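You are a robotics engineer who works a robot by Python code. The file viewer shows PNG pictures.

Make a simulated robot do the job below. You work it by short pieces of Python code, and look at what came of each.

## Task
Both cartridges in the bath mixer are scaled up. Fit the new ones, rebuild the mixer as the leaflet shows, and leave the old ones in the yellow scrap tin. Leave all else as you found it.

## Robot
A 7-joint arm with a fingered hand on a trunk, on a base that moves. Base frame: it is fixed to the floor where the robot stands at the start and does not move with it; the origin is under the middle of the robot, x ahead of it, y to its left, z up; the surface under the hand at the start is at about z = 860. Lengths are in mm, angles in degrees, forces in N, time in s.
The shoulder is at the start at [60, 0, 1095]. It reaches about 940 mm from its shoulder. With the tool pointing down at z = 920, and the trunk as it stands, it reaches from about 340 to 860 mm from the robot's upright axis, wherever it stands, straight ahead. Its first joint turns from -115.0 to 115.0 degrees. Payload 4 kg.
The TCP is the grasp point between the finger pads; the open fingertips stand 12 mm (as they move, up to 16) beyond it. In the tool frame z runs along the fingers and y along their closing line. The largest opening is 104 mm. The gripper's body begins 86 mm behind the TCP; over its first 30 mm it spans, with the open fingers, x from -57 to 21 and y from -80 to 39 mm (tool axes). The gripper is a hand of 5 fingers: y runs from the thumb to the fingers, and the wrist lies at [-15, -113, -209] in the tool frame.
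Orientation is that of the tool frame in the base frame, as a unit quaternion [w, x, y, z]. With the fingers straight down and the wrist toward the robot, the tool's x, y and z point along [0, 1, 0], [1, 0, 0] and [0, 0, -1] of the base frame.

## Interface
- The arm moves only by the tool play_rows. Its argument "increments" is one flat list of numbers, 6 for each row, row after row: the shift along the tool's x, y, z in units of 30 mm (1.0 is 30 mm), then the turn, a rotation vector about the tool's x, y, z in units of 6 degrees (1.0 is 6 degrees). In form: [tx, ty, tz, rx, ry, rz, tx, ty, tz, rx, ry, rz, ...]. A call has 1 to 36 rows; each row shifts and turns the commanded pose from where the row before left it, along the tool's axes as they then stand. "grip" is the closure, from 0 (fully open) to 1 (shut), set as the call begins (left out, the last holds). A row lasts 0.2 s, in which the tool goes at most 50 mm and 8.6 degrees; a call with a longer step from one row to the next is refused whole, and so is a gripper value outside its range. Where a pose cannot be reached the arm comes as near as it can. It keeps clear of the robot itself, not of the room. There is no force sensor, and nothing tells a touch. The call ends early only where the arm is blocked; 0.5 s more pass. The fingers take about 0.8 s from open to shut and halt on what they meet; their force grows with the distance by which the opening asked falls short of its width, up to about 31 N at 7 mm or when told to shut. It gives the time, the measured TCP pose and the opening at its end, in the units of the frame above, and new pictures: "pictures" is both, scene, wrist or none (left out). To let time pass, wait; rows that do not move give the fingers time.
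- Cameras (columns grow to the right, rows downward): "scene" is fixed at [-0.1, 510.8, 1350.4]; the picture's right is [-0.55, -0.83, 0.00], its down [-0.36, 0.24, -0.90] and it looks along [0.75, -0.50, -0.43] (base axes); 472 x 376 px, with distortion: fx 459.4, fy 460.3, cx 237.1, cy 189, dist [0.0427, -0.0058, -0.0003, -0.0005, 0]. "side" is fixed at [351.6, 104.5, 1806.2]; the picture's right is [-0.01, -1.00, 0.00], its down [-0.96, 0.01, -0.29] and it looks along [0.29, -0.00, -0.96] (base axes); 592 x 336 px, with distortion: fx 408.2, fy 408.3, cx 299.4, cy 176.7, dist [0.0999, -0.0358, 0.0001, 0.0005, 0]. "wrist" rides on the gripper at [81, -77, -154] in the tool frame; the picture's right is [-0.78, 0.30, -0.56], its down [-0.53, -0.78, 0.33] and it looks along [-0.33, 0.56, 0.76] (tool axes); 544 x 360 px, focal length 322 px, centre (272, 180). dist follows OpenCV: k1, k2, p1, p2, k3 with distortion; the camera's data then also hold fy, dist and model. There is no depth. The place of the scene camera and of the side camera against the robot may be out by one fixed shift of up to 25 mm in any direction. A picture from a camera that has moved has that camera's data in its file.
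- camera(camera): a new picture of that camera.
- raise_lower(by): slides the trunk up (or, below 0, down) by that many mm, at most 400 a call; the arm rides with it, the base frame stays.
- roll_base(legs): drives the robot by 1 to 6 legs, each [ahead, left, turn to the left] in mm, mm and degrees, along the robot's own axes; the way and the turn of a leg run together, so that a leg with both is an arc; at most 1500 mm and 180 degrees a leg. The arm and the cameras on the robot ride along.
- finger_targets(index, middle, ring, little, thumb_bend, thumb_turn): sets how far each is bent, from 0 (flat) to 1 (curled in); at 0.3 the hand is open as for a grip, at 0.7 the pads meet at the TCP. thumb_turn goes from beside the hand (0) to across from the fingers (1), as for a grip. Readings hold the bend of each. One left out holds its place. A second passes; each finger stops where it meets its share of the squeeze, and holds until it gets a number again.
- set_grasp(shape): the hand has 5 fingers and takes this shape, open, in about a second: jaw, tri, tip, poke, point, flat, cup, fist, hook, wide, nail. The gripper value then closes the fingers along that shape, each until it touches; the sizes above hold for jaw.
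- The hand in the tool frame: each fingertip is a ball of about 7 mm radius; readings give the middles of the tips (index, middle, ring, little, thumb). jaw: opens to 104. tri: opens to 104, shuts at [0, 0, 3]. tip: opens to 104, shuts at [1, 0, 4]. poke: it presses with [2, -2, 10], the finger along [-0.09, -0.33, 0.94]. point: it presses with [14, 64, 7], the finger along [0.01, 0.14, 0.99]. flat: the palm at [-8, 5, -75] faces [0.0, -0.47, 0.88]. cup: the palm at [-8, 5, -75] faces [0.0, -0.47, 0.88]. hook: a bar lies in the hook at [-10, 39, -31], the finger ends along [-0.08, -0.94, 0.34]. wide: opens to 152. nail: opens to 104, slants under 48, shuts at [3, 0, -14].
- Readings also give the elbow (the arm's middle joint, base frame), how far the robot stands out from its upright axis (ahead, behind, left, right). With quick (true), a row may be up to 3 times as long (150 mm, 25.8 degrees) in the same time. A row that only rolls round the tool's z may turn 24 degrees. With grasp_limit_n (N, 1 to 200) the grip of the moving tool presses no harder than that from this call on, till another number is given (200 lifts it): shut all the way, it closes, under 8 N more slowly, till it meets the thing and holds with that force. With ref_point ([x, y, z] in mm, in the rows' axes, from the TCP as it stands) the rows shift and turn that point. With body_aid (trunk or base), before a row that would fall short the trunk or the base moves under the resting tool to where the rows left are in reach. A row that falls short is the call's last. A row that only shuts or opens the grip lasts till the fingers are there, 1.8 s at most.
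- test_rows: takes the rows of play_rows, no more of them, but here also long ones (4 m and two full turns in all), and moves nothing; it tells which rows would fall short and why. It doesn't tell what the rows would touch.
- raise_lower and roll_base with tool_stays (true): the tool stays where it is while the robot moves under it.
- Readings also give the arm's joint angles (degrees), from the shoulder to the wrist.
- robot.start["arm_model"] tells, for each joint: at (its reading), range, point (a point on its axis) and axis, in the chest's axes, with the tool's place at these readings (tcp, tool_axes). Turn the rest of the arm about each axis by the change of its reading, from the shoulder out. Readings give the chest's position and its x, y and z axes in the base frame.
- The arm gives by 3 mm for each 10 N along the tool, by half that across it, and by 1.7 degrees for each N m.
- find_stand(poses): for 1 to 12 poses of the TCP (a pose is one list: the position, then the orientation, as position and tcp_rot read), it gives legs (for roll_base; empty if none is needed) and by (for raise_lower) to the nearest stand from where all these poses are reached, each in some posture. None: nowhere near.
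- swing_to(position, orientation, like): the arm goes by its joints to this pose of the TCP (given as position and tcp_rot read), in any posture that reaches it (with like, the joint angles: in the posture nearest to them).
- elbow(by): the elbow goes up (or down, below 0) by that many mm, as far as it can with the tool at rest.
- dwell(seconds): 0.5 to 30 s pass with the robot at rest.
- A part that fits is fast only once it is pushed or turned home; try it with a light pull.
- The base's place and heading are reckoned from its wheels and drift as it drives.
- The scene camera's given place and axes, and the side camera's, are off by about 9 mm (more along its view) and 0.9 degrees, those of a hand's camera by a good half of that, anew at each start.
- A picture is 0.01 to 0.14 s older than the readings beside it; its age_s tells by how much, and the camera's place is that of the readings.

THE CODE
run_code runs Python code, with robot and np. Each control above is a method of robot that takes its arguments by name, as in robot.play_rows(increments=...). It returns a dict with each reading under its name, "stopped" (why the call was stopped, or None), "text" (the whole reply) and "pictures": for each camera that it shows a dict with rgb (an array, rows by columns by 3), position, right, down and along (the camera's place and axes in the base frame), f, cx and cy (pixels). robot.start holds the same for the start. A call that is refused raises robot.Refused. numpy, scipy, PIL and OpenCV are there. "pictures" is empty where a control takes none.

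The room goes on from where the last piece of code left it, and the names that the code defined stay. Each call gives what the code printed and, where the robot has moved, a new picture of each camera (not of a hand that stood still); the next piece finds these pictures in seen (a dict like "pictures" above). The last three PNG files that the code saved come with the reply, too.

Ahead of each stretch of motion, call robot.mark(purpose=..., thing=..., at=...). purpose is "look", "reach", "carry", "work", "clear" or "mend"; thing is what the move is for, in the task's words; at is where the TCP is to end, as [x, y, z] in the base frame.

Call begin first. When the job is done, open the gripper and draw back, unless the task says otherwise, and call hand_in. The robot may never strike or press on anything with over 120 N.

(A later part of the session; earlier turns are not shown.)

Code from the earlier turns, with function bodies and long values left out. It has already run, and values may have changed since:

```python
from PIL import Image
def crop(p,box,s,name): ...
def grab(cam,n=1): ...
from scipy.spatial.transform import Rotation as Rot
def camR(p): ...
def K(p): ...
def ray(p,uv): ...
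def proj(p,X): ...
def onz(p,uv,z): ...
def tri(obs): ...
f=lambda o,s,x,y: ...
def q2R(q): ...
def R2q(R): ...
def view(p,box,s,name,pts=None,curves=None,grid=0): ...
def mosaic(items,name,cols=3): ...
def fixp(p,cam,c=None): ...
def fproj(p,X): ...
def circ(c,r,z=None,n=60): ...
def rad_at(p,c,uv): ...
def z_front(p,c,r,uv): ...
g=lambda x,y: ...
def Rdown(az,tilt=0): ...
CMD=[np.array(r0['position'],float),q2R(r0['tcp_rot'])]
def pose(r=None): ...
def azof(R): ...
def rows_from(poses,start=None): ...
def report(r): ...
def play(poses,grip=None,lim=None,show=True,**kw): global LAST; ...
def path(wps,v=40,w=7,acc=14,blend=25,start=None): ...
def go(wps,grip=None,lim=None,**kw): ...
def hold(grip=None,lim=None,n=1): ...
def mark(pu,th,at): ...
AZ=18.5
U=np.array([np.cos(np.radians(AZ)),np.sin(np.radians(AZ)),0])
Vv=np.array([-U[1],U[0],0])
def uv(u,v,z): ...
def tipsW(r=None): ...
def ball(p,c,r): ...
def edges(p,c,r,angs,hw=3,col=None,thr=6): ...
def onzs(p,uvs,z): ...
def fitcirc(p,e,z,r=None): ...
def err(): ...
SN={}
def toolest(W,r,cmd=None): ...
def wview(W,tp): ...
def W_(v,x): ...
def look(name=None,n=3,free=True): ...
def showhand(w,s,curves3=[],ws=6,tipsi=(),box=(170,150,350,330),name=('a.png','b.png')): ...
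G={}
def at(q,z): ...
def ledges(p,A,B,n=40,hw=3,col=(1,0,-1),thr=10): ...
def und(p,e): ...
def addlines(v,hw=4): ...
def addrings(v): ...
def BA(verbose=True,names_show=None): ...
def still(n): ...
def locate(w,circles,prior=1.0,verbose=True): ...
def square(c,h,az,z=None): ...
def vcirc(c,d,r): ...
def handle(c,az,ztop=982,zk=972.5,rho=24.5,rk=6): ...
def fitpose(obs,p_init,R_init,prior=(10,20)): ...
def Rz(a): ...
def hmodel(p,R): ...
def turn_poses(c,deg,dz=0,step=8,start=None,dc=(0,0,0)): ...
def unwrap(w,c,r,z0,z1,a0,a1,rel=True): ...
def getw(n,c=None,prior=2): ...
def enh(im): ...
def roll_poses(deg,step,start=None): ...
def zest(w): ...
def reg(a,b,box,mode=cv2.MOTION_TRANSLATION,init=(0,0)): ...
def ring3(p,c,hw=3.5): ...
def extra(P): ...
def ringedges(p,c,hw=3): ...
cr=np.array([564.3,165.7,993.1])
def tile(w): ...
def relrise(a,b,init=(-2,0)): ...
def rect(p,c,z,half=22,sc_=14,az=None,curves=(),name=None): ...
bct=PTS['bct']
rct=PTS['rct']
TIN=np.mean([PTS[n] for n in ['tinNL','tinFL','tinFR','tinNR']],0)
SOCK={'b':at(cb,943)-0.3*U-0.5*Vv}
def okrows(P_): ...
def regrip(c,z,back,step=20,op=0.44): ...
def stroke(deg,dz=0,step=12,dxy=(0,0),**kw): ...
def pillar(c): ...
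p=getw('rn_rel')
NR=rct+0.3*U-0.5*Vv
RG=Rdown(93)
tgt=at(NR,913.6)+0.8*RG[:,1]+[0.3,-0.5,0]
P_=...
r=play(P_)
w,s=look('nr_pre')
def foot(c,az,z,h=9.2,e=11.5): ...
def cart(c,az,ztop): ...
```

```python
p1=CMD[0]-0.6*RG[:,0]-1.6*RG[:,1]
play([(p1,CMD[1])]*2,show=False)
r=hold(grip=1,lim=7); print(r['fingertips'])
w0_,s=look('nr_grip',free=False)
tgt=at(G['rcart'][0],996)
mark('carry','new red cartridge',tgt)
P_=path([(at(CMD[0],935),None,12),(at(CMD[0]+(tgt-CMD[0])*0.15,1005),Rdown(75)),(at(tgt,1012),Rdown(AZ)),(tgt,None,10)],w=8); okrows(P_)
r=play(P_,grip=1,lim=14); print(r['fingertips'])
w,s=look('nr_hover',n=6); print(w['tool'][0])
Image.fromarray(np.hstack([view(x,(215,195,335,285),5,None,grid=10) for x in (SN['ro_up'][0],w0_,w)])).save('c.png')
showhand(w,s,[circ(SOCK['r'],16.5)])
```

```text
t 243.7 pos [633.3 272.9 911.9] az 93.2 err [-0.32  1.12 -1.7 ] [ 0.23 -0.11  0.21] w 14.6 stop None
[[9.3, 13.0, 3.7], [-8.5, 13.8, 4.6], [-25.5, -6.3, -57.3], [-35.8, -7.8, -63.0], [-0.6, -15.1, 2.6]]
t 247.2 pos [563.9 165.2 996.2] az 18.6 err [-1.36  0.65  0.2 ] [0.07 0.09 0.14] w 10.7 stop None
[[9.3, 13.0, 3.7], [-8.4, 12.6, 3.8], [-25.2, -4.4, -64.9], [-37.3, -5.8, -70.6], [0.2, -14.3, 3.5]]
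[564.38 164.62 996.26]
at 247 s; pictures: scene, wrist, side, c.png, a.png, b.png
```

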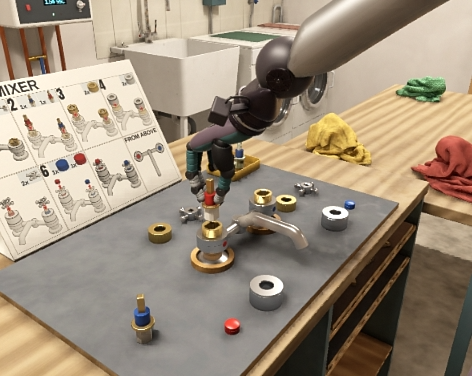

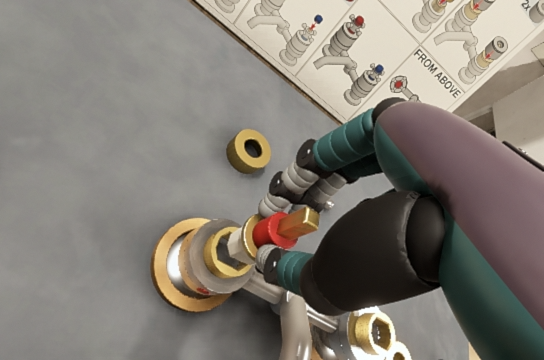

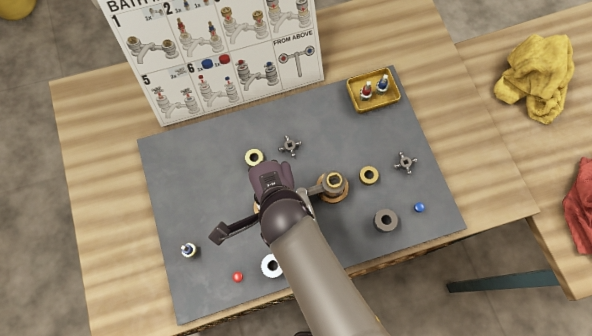

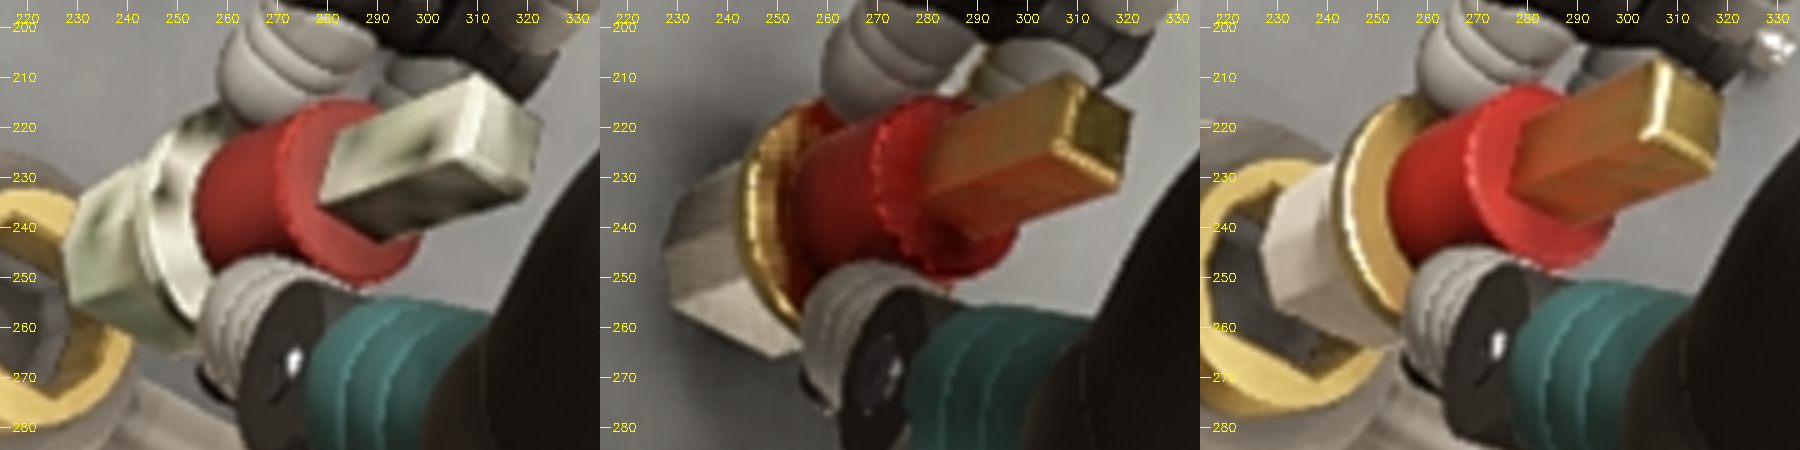

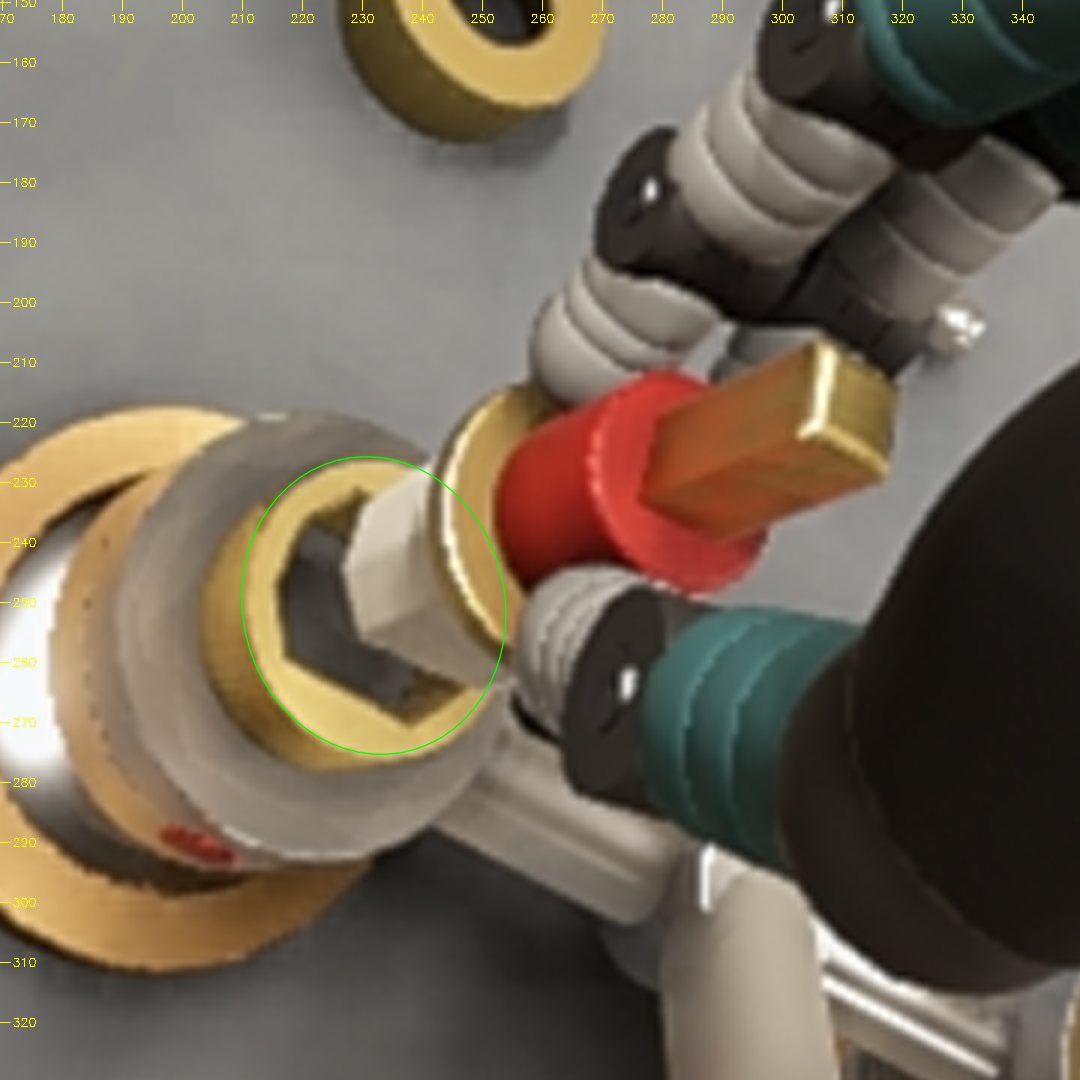

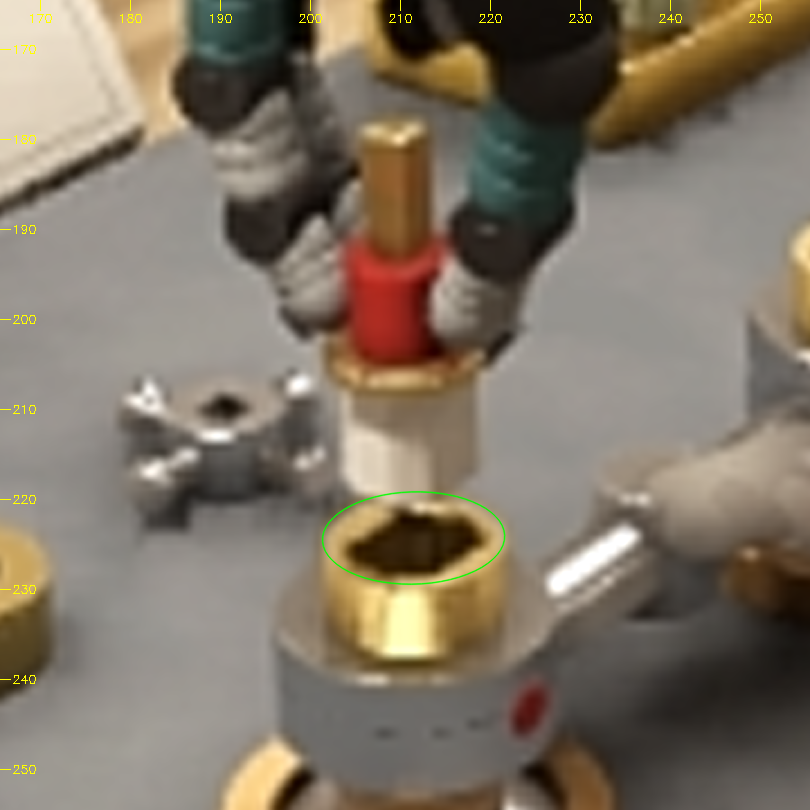

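```python
w=getw('nr_hover'); S_=SOCK['r']
def sock(c,z=943): return foot(c,AZ,z,10.7,12.8)*[1,1,1]
def sockpoly(c,az=AZ,z=943):
    P2=np.array([(10.7,8.4),(4,12.7),(-4,12.7),(-10.7,8.4),(-10.7,-8.4),(-4,-12.7),(4,-12.7),(10.7,-8.4),(10.7,8.4)])
    a=np.radians(az);u_=np.array([np.cos(a),np.sin(a),0]);v_=np.array([-u_[1],u_[0],0]); return at(c,z)+P2[:,:1]*u_+P2[:,1:]*v_
zf=w['tool'][0][2]-41.3
wo=getw('ro_up')
Image.fromarray(np.hstack([rect(w,S_,943,half=20,sc_=13,curves=[sockpoly(S_),circ(S_,16.5)]),rect(w,S_,zf,half=20,sc_=13,curves=[sockpoly(S_,z=zf)]),rect(wo,S_,wo['tool'][0][2]-41.3,half=20,sc_=13,curves=[sockpoly(S_,z=wo['tool'][0][2]-41.3)])])).save('a.png')
obs=[(w,(-4.2,4.2,69.5),(303,221.3),.7),(w,(-4.2,-4.2,69.5),(317.3,229.3),.7),(w,(4.2,4.2,69.5),(306.3,206.3),.7),(w,(4.2,-4.2,69.5),(319.3,214.5),1),
 (w,(-4.5,4.5,46.3),(276,232.7),.7),(w,(-4.5,-4.5,46.3),(289,239.7),.7),(w,(-9.2,7.3,0),(230,256.3),.7),(w,(-3.5,11.5,0),(226.7,245.3),1),(w,(3.5,11.5,0),(230,236),1),
 (s,(0,0,70),(209.4,179.3),.5)]
cp,cR_=fitpose(obs,at(S_,zf),Rz(AZ)); print(cp,'rel socket u,v',(cp-S_)@U,(cp-S_)@Vv,'rot',np.degrees(Rot.from_matrix(cR_@Rz(AZ).T).as_rotvec()))
showhand(w,s,[c@cR_.T+cp for c in cart(np.zeros(3),0,70)],name=('c.png','b.png'))
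```

```text
res [ 0.7 -0.1 -0.9 -1.   0.1  0.3 -0.2 -0.5 -0.1  0.9  0.2  0.8 -0.3 -0.2  0.2 -0.1  0.2 -0.6  0.1 -0.3] sd [0.69 0.5  1.29 0.43 0.58 1.64]
[565.98 163.45 952.19] rel socket u,v 1.3767326209896393 -2.8626300674779377 rot [-1.56  1.53  3.22]
at 247 s; pictures: a.png, c.png, b.png
```

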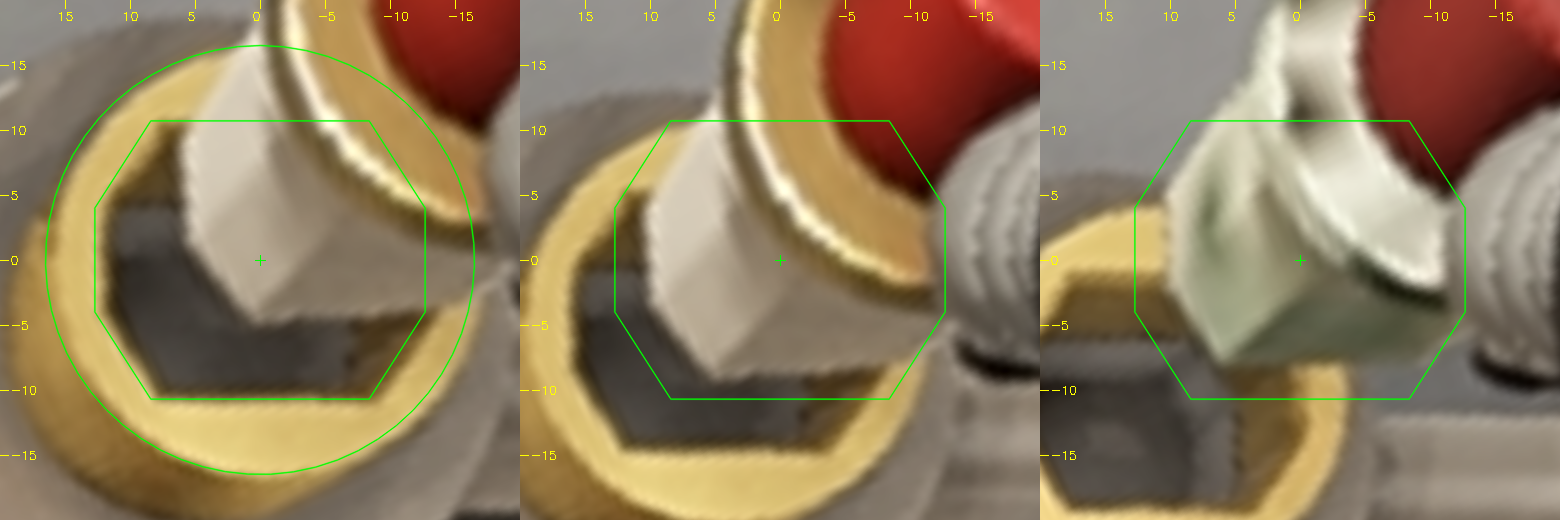

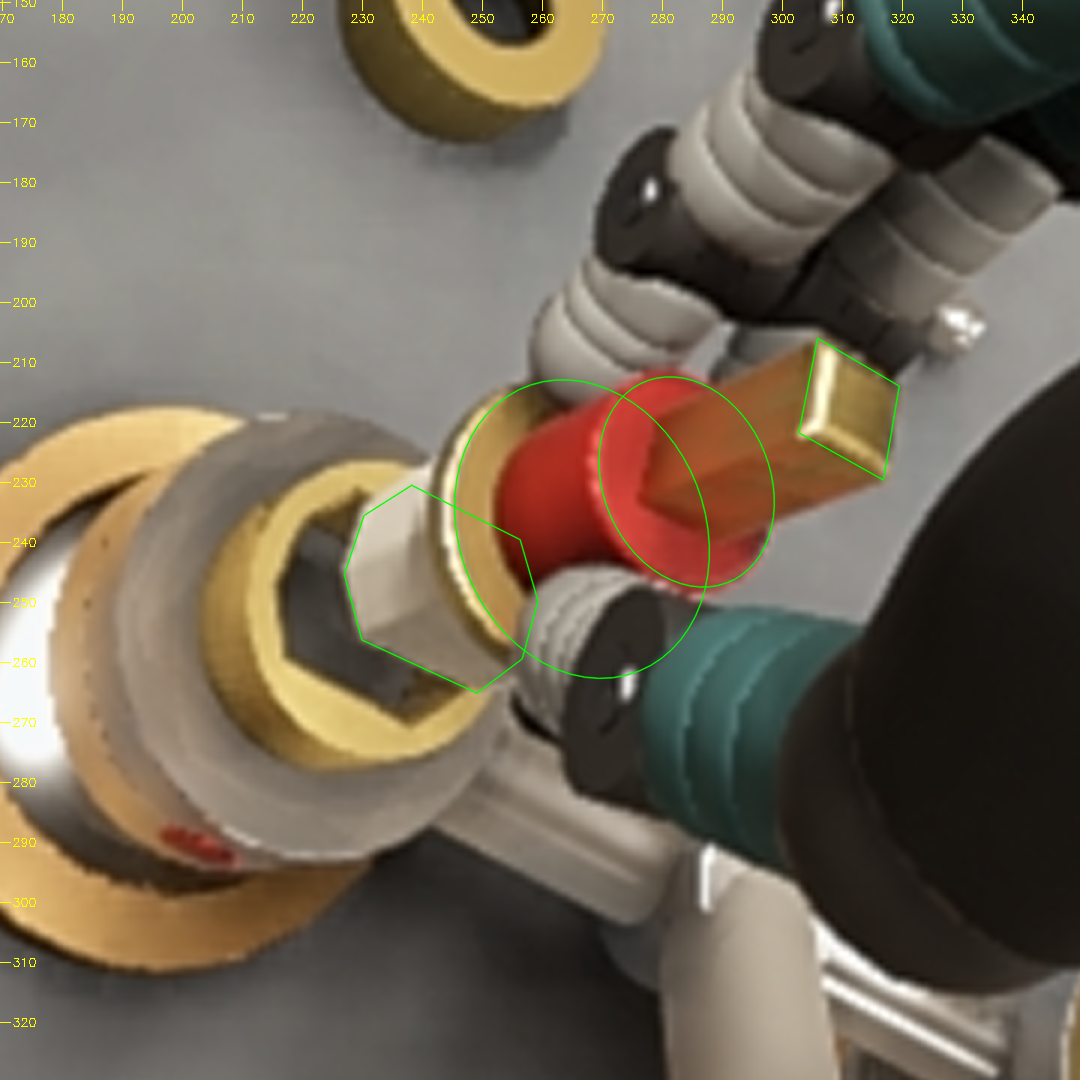

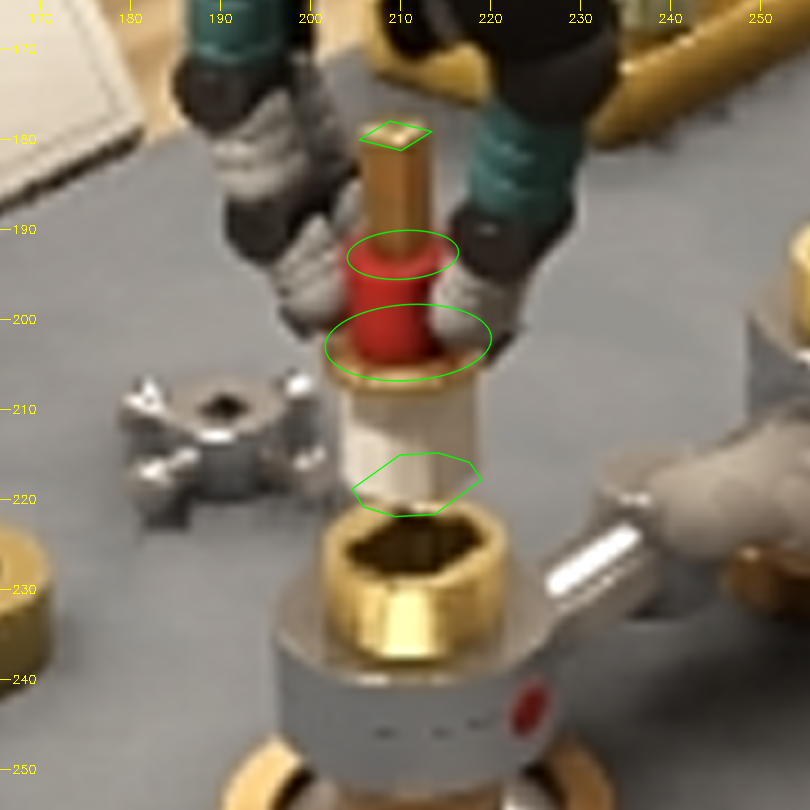

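```python
def rot_about(p,R,c,rv):
    Q=Rot.from_rotvec(np.radians(rv)).as_matrix(); return c+Q@(p-c),Q@R
p1,R1_=rot_about(CMD[0],CMD[1],CMD[0]-[0,0,40],[1.0,-0.8,-3.2])
p1=p1+0.5*Vv
mark('work','new red cartridge',at(p1,958))
r=go([(at(p1,989),R1_,4),(at(p1,978),None,3)],blend=2)
w,s=look('nr_in1',free=False); print(w['tool'][0]-CMD[0]); showhand(w,s)
```

```text
t 248.8 pos [563.  165.3 977.5] az 15.1 err [-1.52  0.95 -0.5 ] [-0.18 -0.21 -0.19] w 10.7 stop None
[-1.5   0.39 -0.22]
at 249 s; pictures: scene, wrist, side, a.png, b.png
```

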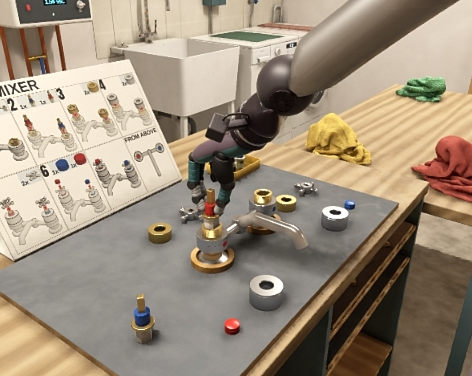

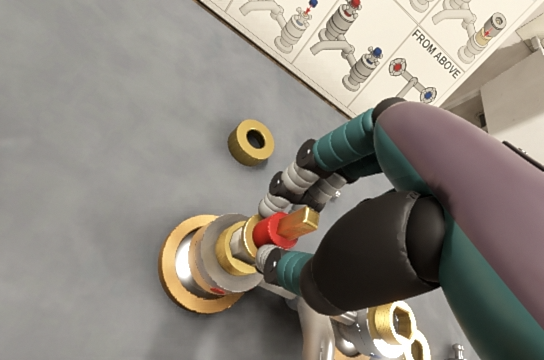

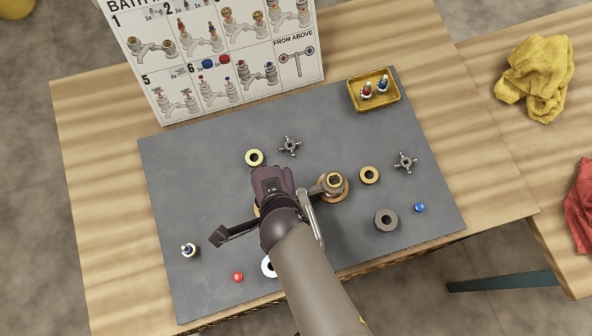

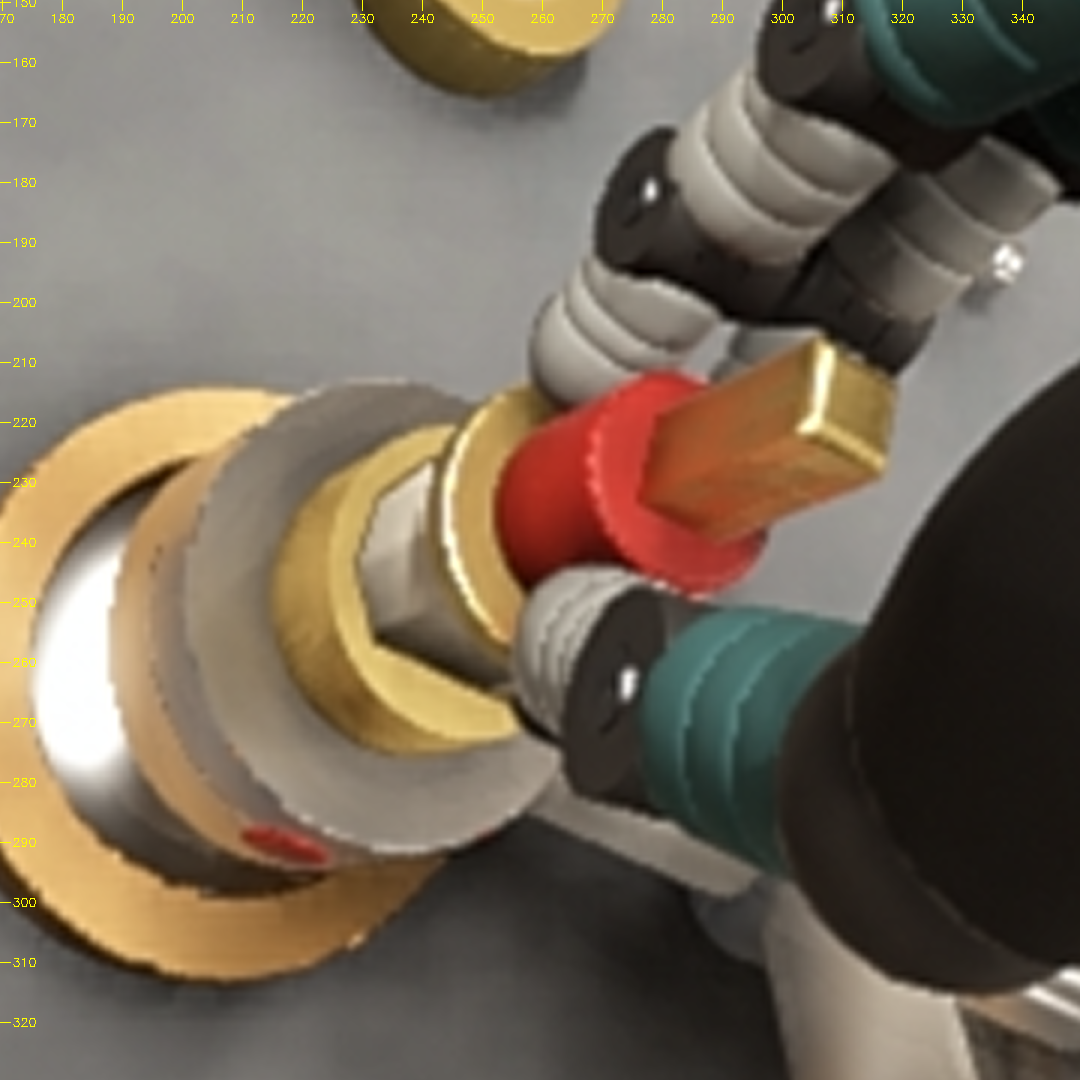

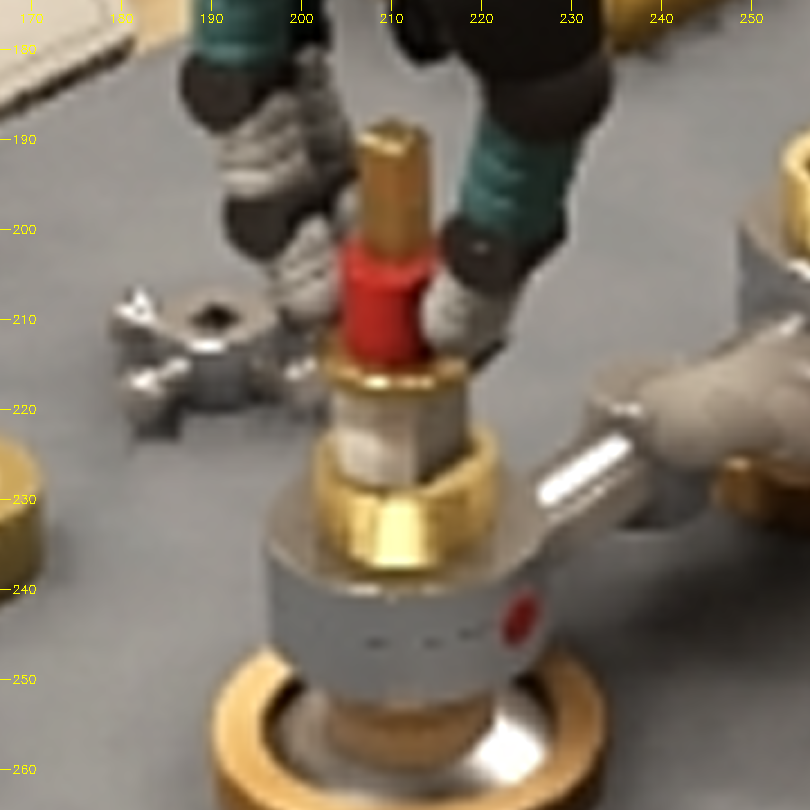

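```python
r=go([(at(CMD[0]-0.4*U-0.3*Vv,961),None,5),(at(CMD[0]-0.4*U-0.3*Vv,955),None,2)],blend=2); print(r['fingertips'])
w,s=look('nr_in2',free=False); print(w['tool'][0]-CMD[0]); showhand(w,s,pillar(SOCK['r']))
Image.fromarray(np.hstack([view(x,(195,190,230,245),12,None,grid=10) for x in (SN['ro_pre'][1],s)])).save('c.png')
```

```text
t 250.5 pos [563.7 164.5 958.2] az 15.4 err [-0.54  0.57  3.2 ] [-0.18 -0.21  0.06] w 11.6 stop None
[[7.9, 13.1, 3.4], [-7.8, 11.1, 2.8], [-25.2, -4.4, -64.9], [-37.3, -5.8, -70.6], [0.2, -14.3, 3.5]]
[-0.48  0.33  2.98]
at 251 s; pictures: scene, wrist, side, a.png, b.png, c.png
```

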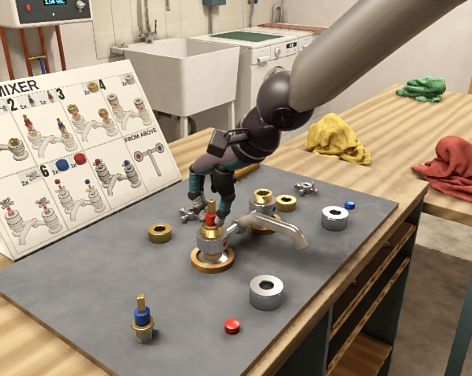

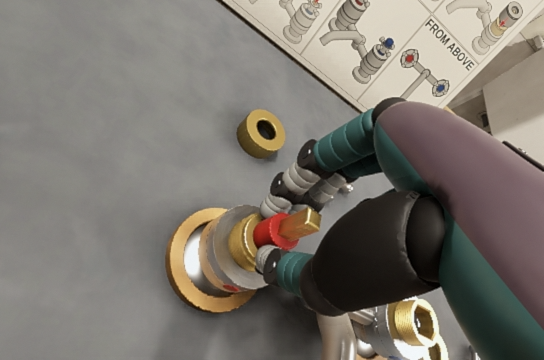

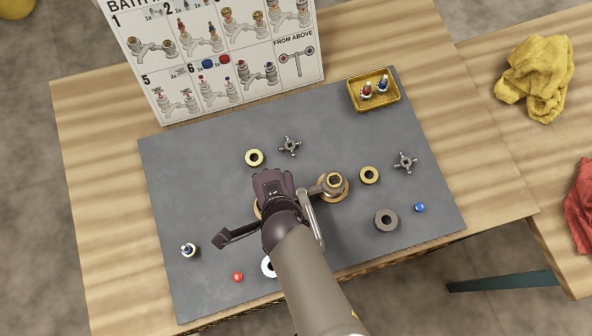

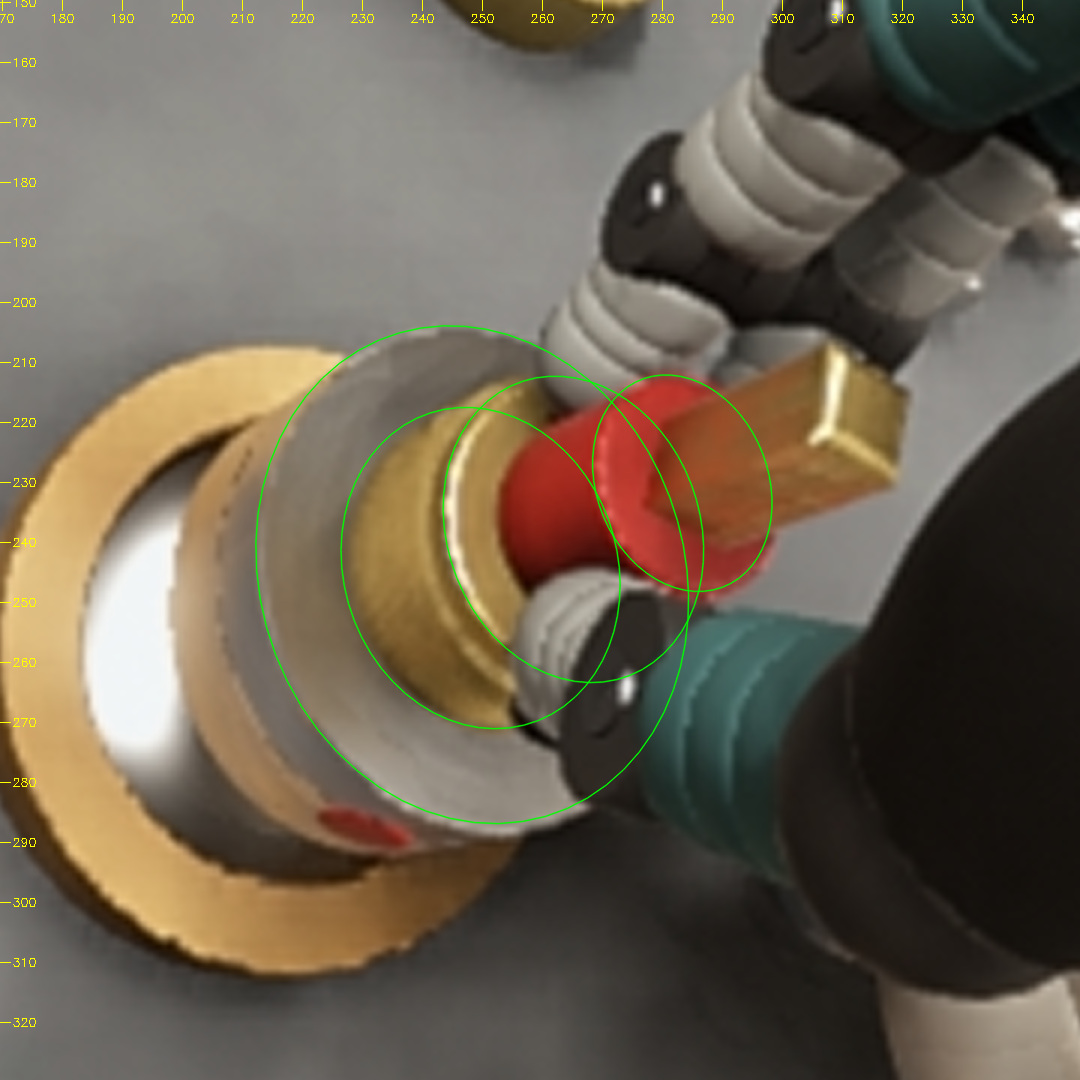

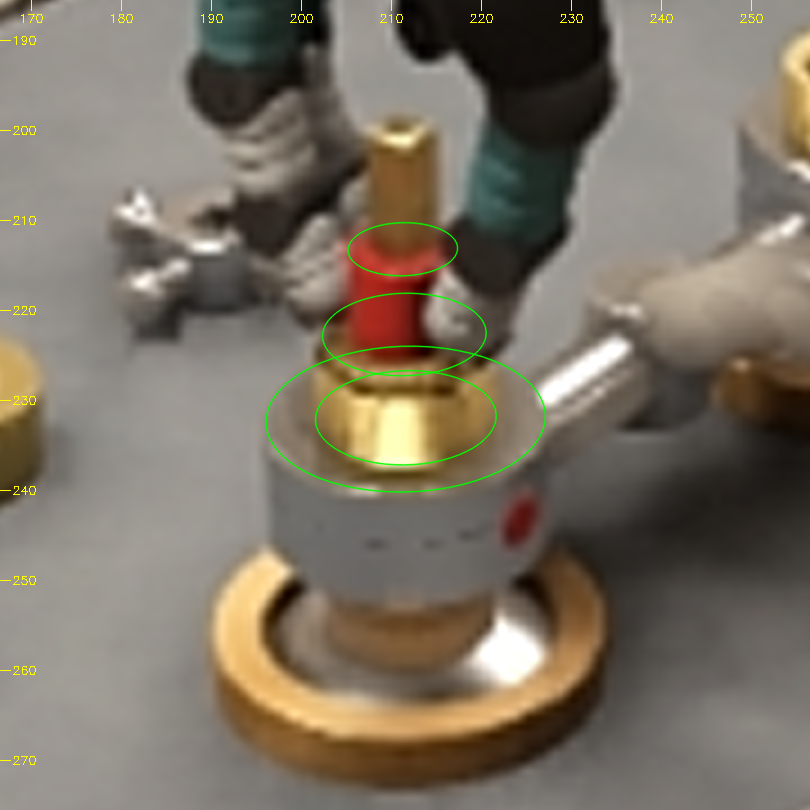

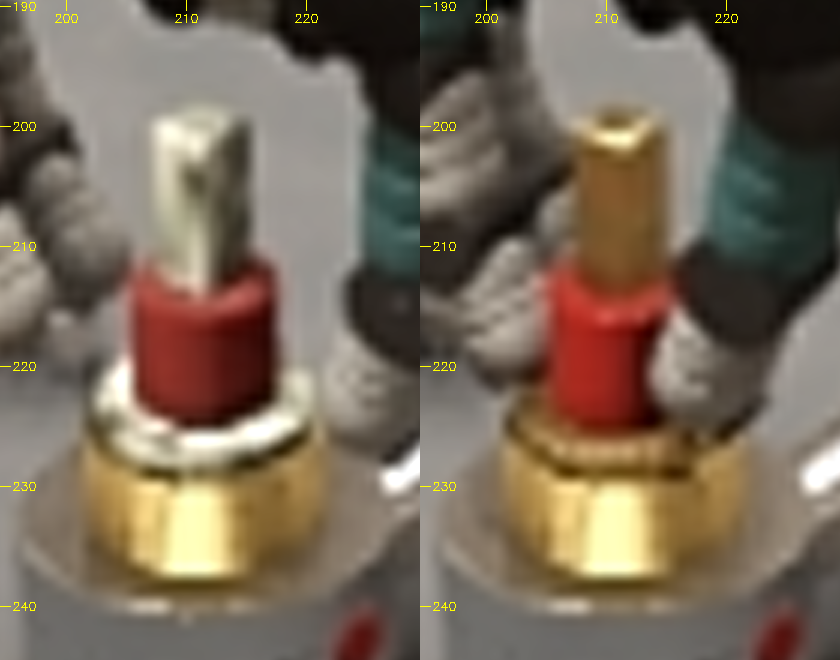

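```python
mark('clear','new red cartridge',at(CMD[0],1010))
play([(at(CMD[0],958.6),CMD[1])]*5,grip=0.62)
w,s=look('nr_rel'); showhand(w,s,pillar(SOCK['r']),name=('c.png','b.png'))
NB=bct+0.4*U
RG=Rdown(64)
tgt=at(NB,913.6)+0.3*RG[:,1]+[0.6,-1.0,0]
mark('reach','new blue cartridge',tgt)
P_=path([(at(CMD[0],1000),None,20),(at(CMD[0]+(tgt-CMD[0])*0.2,1018),Rdown(26)),(at(tgt,990),RG),(at(tgt,935),None,20),(tgt,None,9)],w=8); okrows(P_)
r=play(P_); print(r['joint angles'])
w,s=look('nb_pre'); print(w['tool'][0])
showhand(w,s,cart(NB,64,941.5))
```

```text
t 252.1 pos [562.6 163.8 956.3] az 15.4 err [-1.64 -0.13 -2.3 ] [-0.04 -0.03  0.07] w 39.9 stop None
t 255.9 pos [463.6 335.5 913.1] az 64.1 err [-2.14  0.01 -0.5 ] [0.05 0.22 0.1 ] w 39.8 stop None
[2.9, 43.8, 46.0, 103.8, -35.2, 13.3, -6.3]
[464.68 335.5  913.45]
at 256 s; pictures: scene, wrist, side, c.png, a.png, b.png
```

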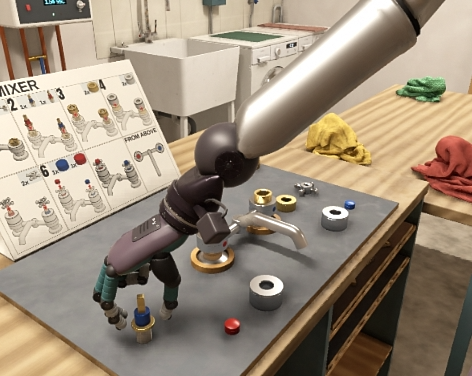

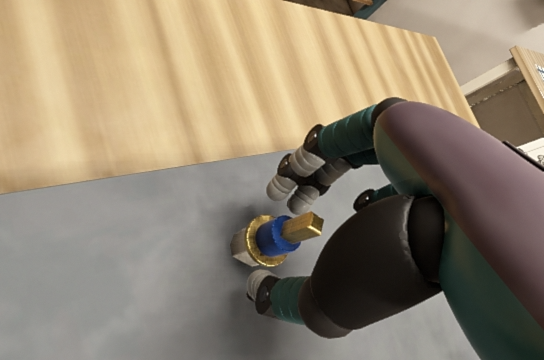

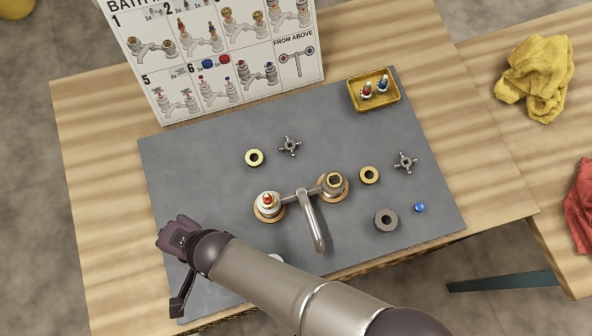

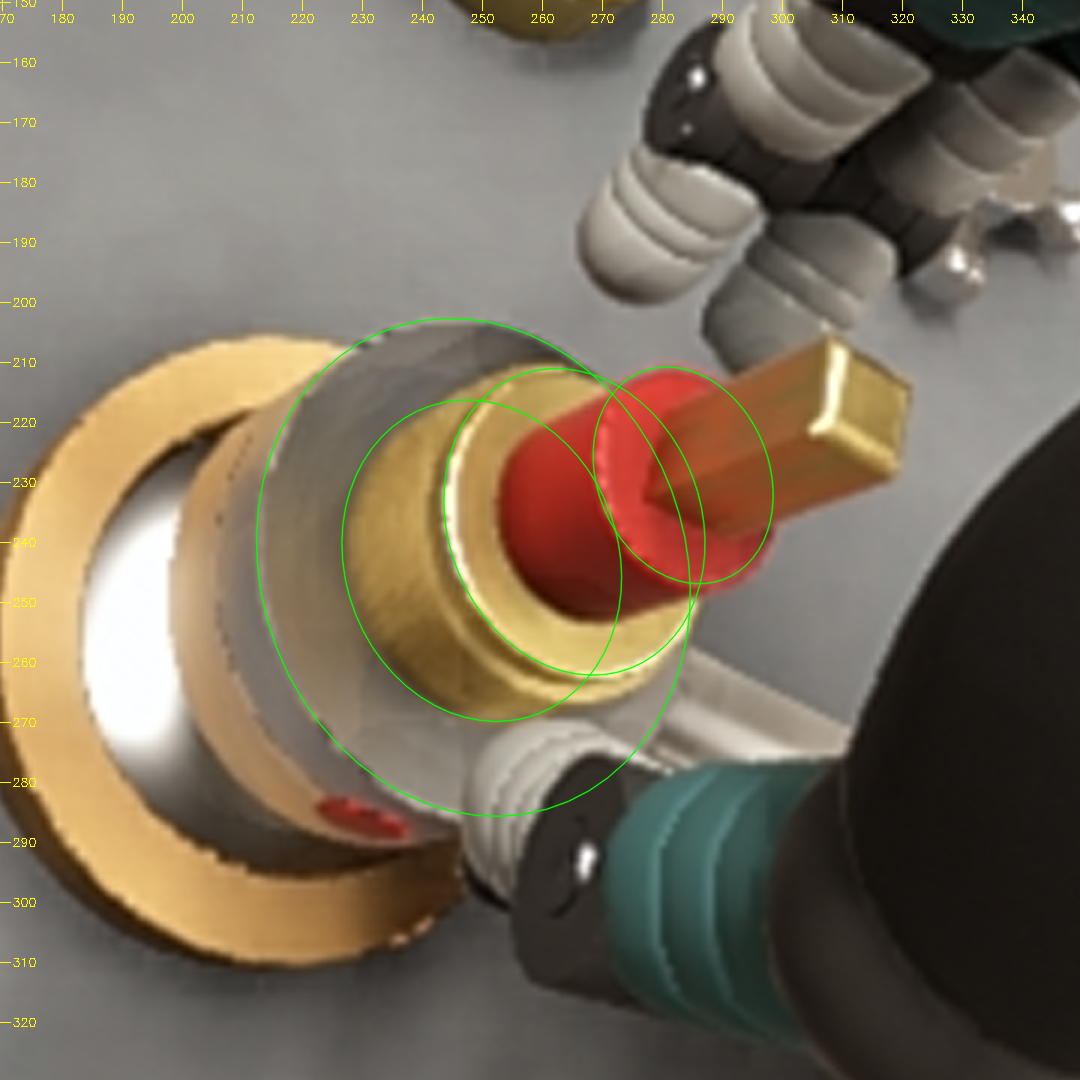

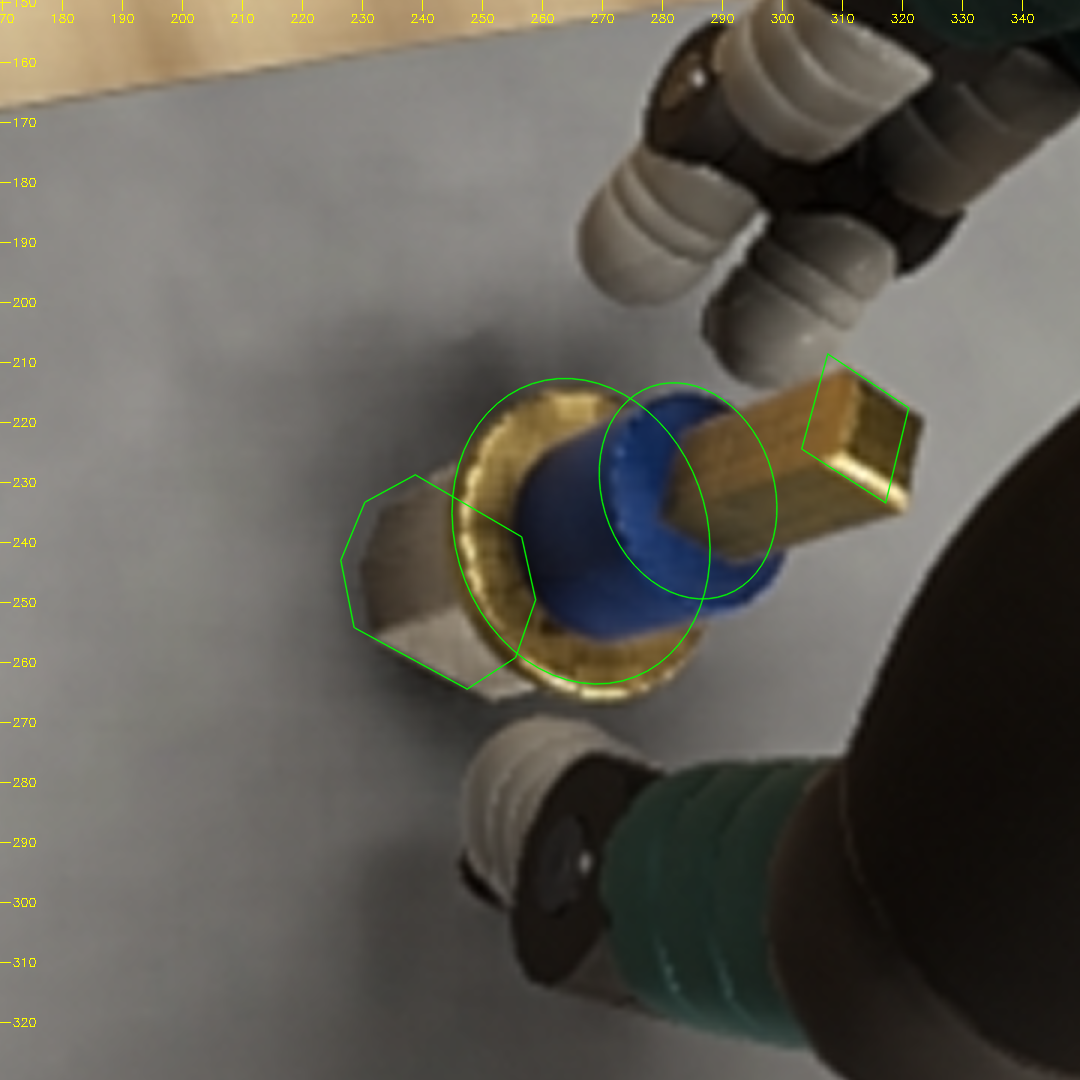

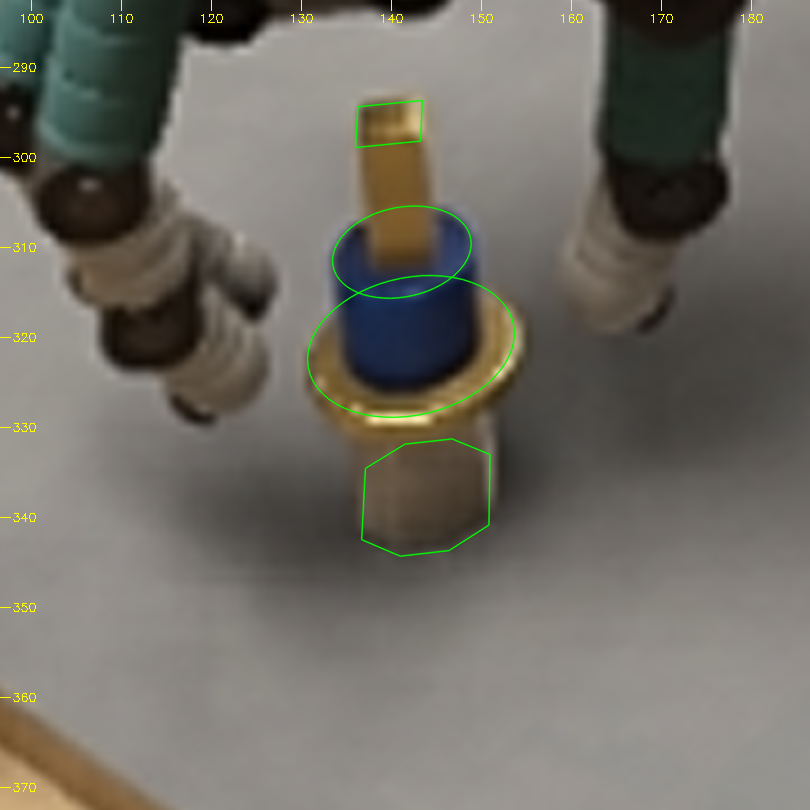

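```python
p1=CMD[0]-1.0*RG[:,0]-0.4*RG[:,1]
play([(p1,CMD[1])]*2,show=False)
r=hold(grip=1,lim=7); print(r['fingertips'])
w0_,s=look('nb_grip',free=False)
tgt=at(G['bcart'][0],996)
mark('carry','new blue cartridge',tgt)
P_=path([(at(CMD[0],935),None,12),(at(CMD[0]+(tgt-CMD[0])*0.15,1050),Rdown(55)),(at(CMD[0]+(tgt-CMD[0])*0.85,1050),Rdown(AZ)),(at(tgt,1018),None,25),(tgt,None,10)],w=8); okrows(P_)
r=play(P_,grip=1,lim=14); print(r['fingertips'])
w,s=look('nb_hover',n=6); print(w['tool'][0])
Image.fromarray(np.hstack([view(x,(215,195,335,285),5,None,grid=10) for x in (SN['ro_up'][0],SN['nr_hover'][0],w)])).save('c.png')
S_=SOCK['b'];zf=w['tool'][0][2]-41.3
showhand(w,s,[circ(S_,16.5)])
Image.fromarray(np.hstack([rect(w,S_,943,half=20,sc_=13,curves=[sockpoly(S_),circ(S_,16.5)]),rect(w,S_,zf,half=20,sc_=13,curves=[sockpoly(S_,z=zf)])])).save('a.png')
```

```text
t 258.1 pos [463.5 335.1 912.8] az 64.1 err [-2.97  0.41 -0.8 ] [0.08 0.34 0.1 ] w 14.4 stop None
[[8.7, 11.9, 4.6], [-9.3, 12.4, 4.3], [-25.3, -6.9, -58.7], [-36.2, -8.3, -65.4], [-0.2, -16.0, 2.4]]
t 262.2 pos [613.2  21.9 996.8] az 18.6 err [0.58 0.21 0.8 ] [-0.19  0.13  0.14] w 11.6 stop None
[[8.5, 11.2, 3.8], [-7.9, 12.0, 4.3], [-25.4, -3.4, -66.3], [-37.4, -4.6, -70.8], [-0.2, -16.0, 2.4]]
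[612.85  21.65 996.44]
at 262 s; pictures: scene, wrist, side, c.png, b.png, a.png
```

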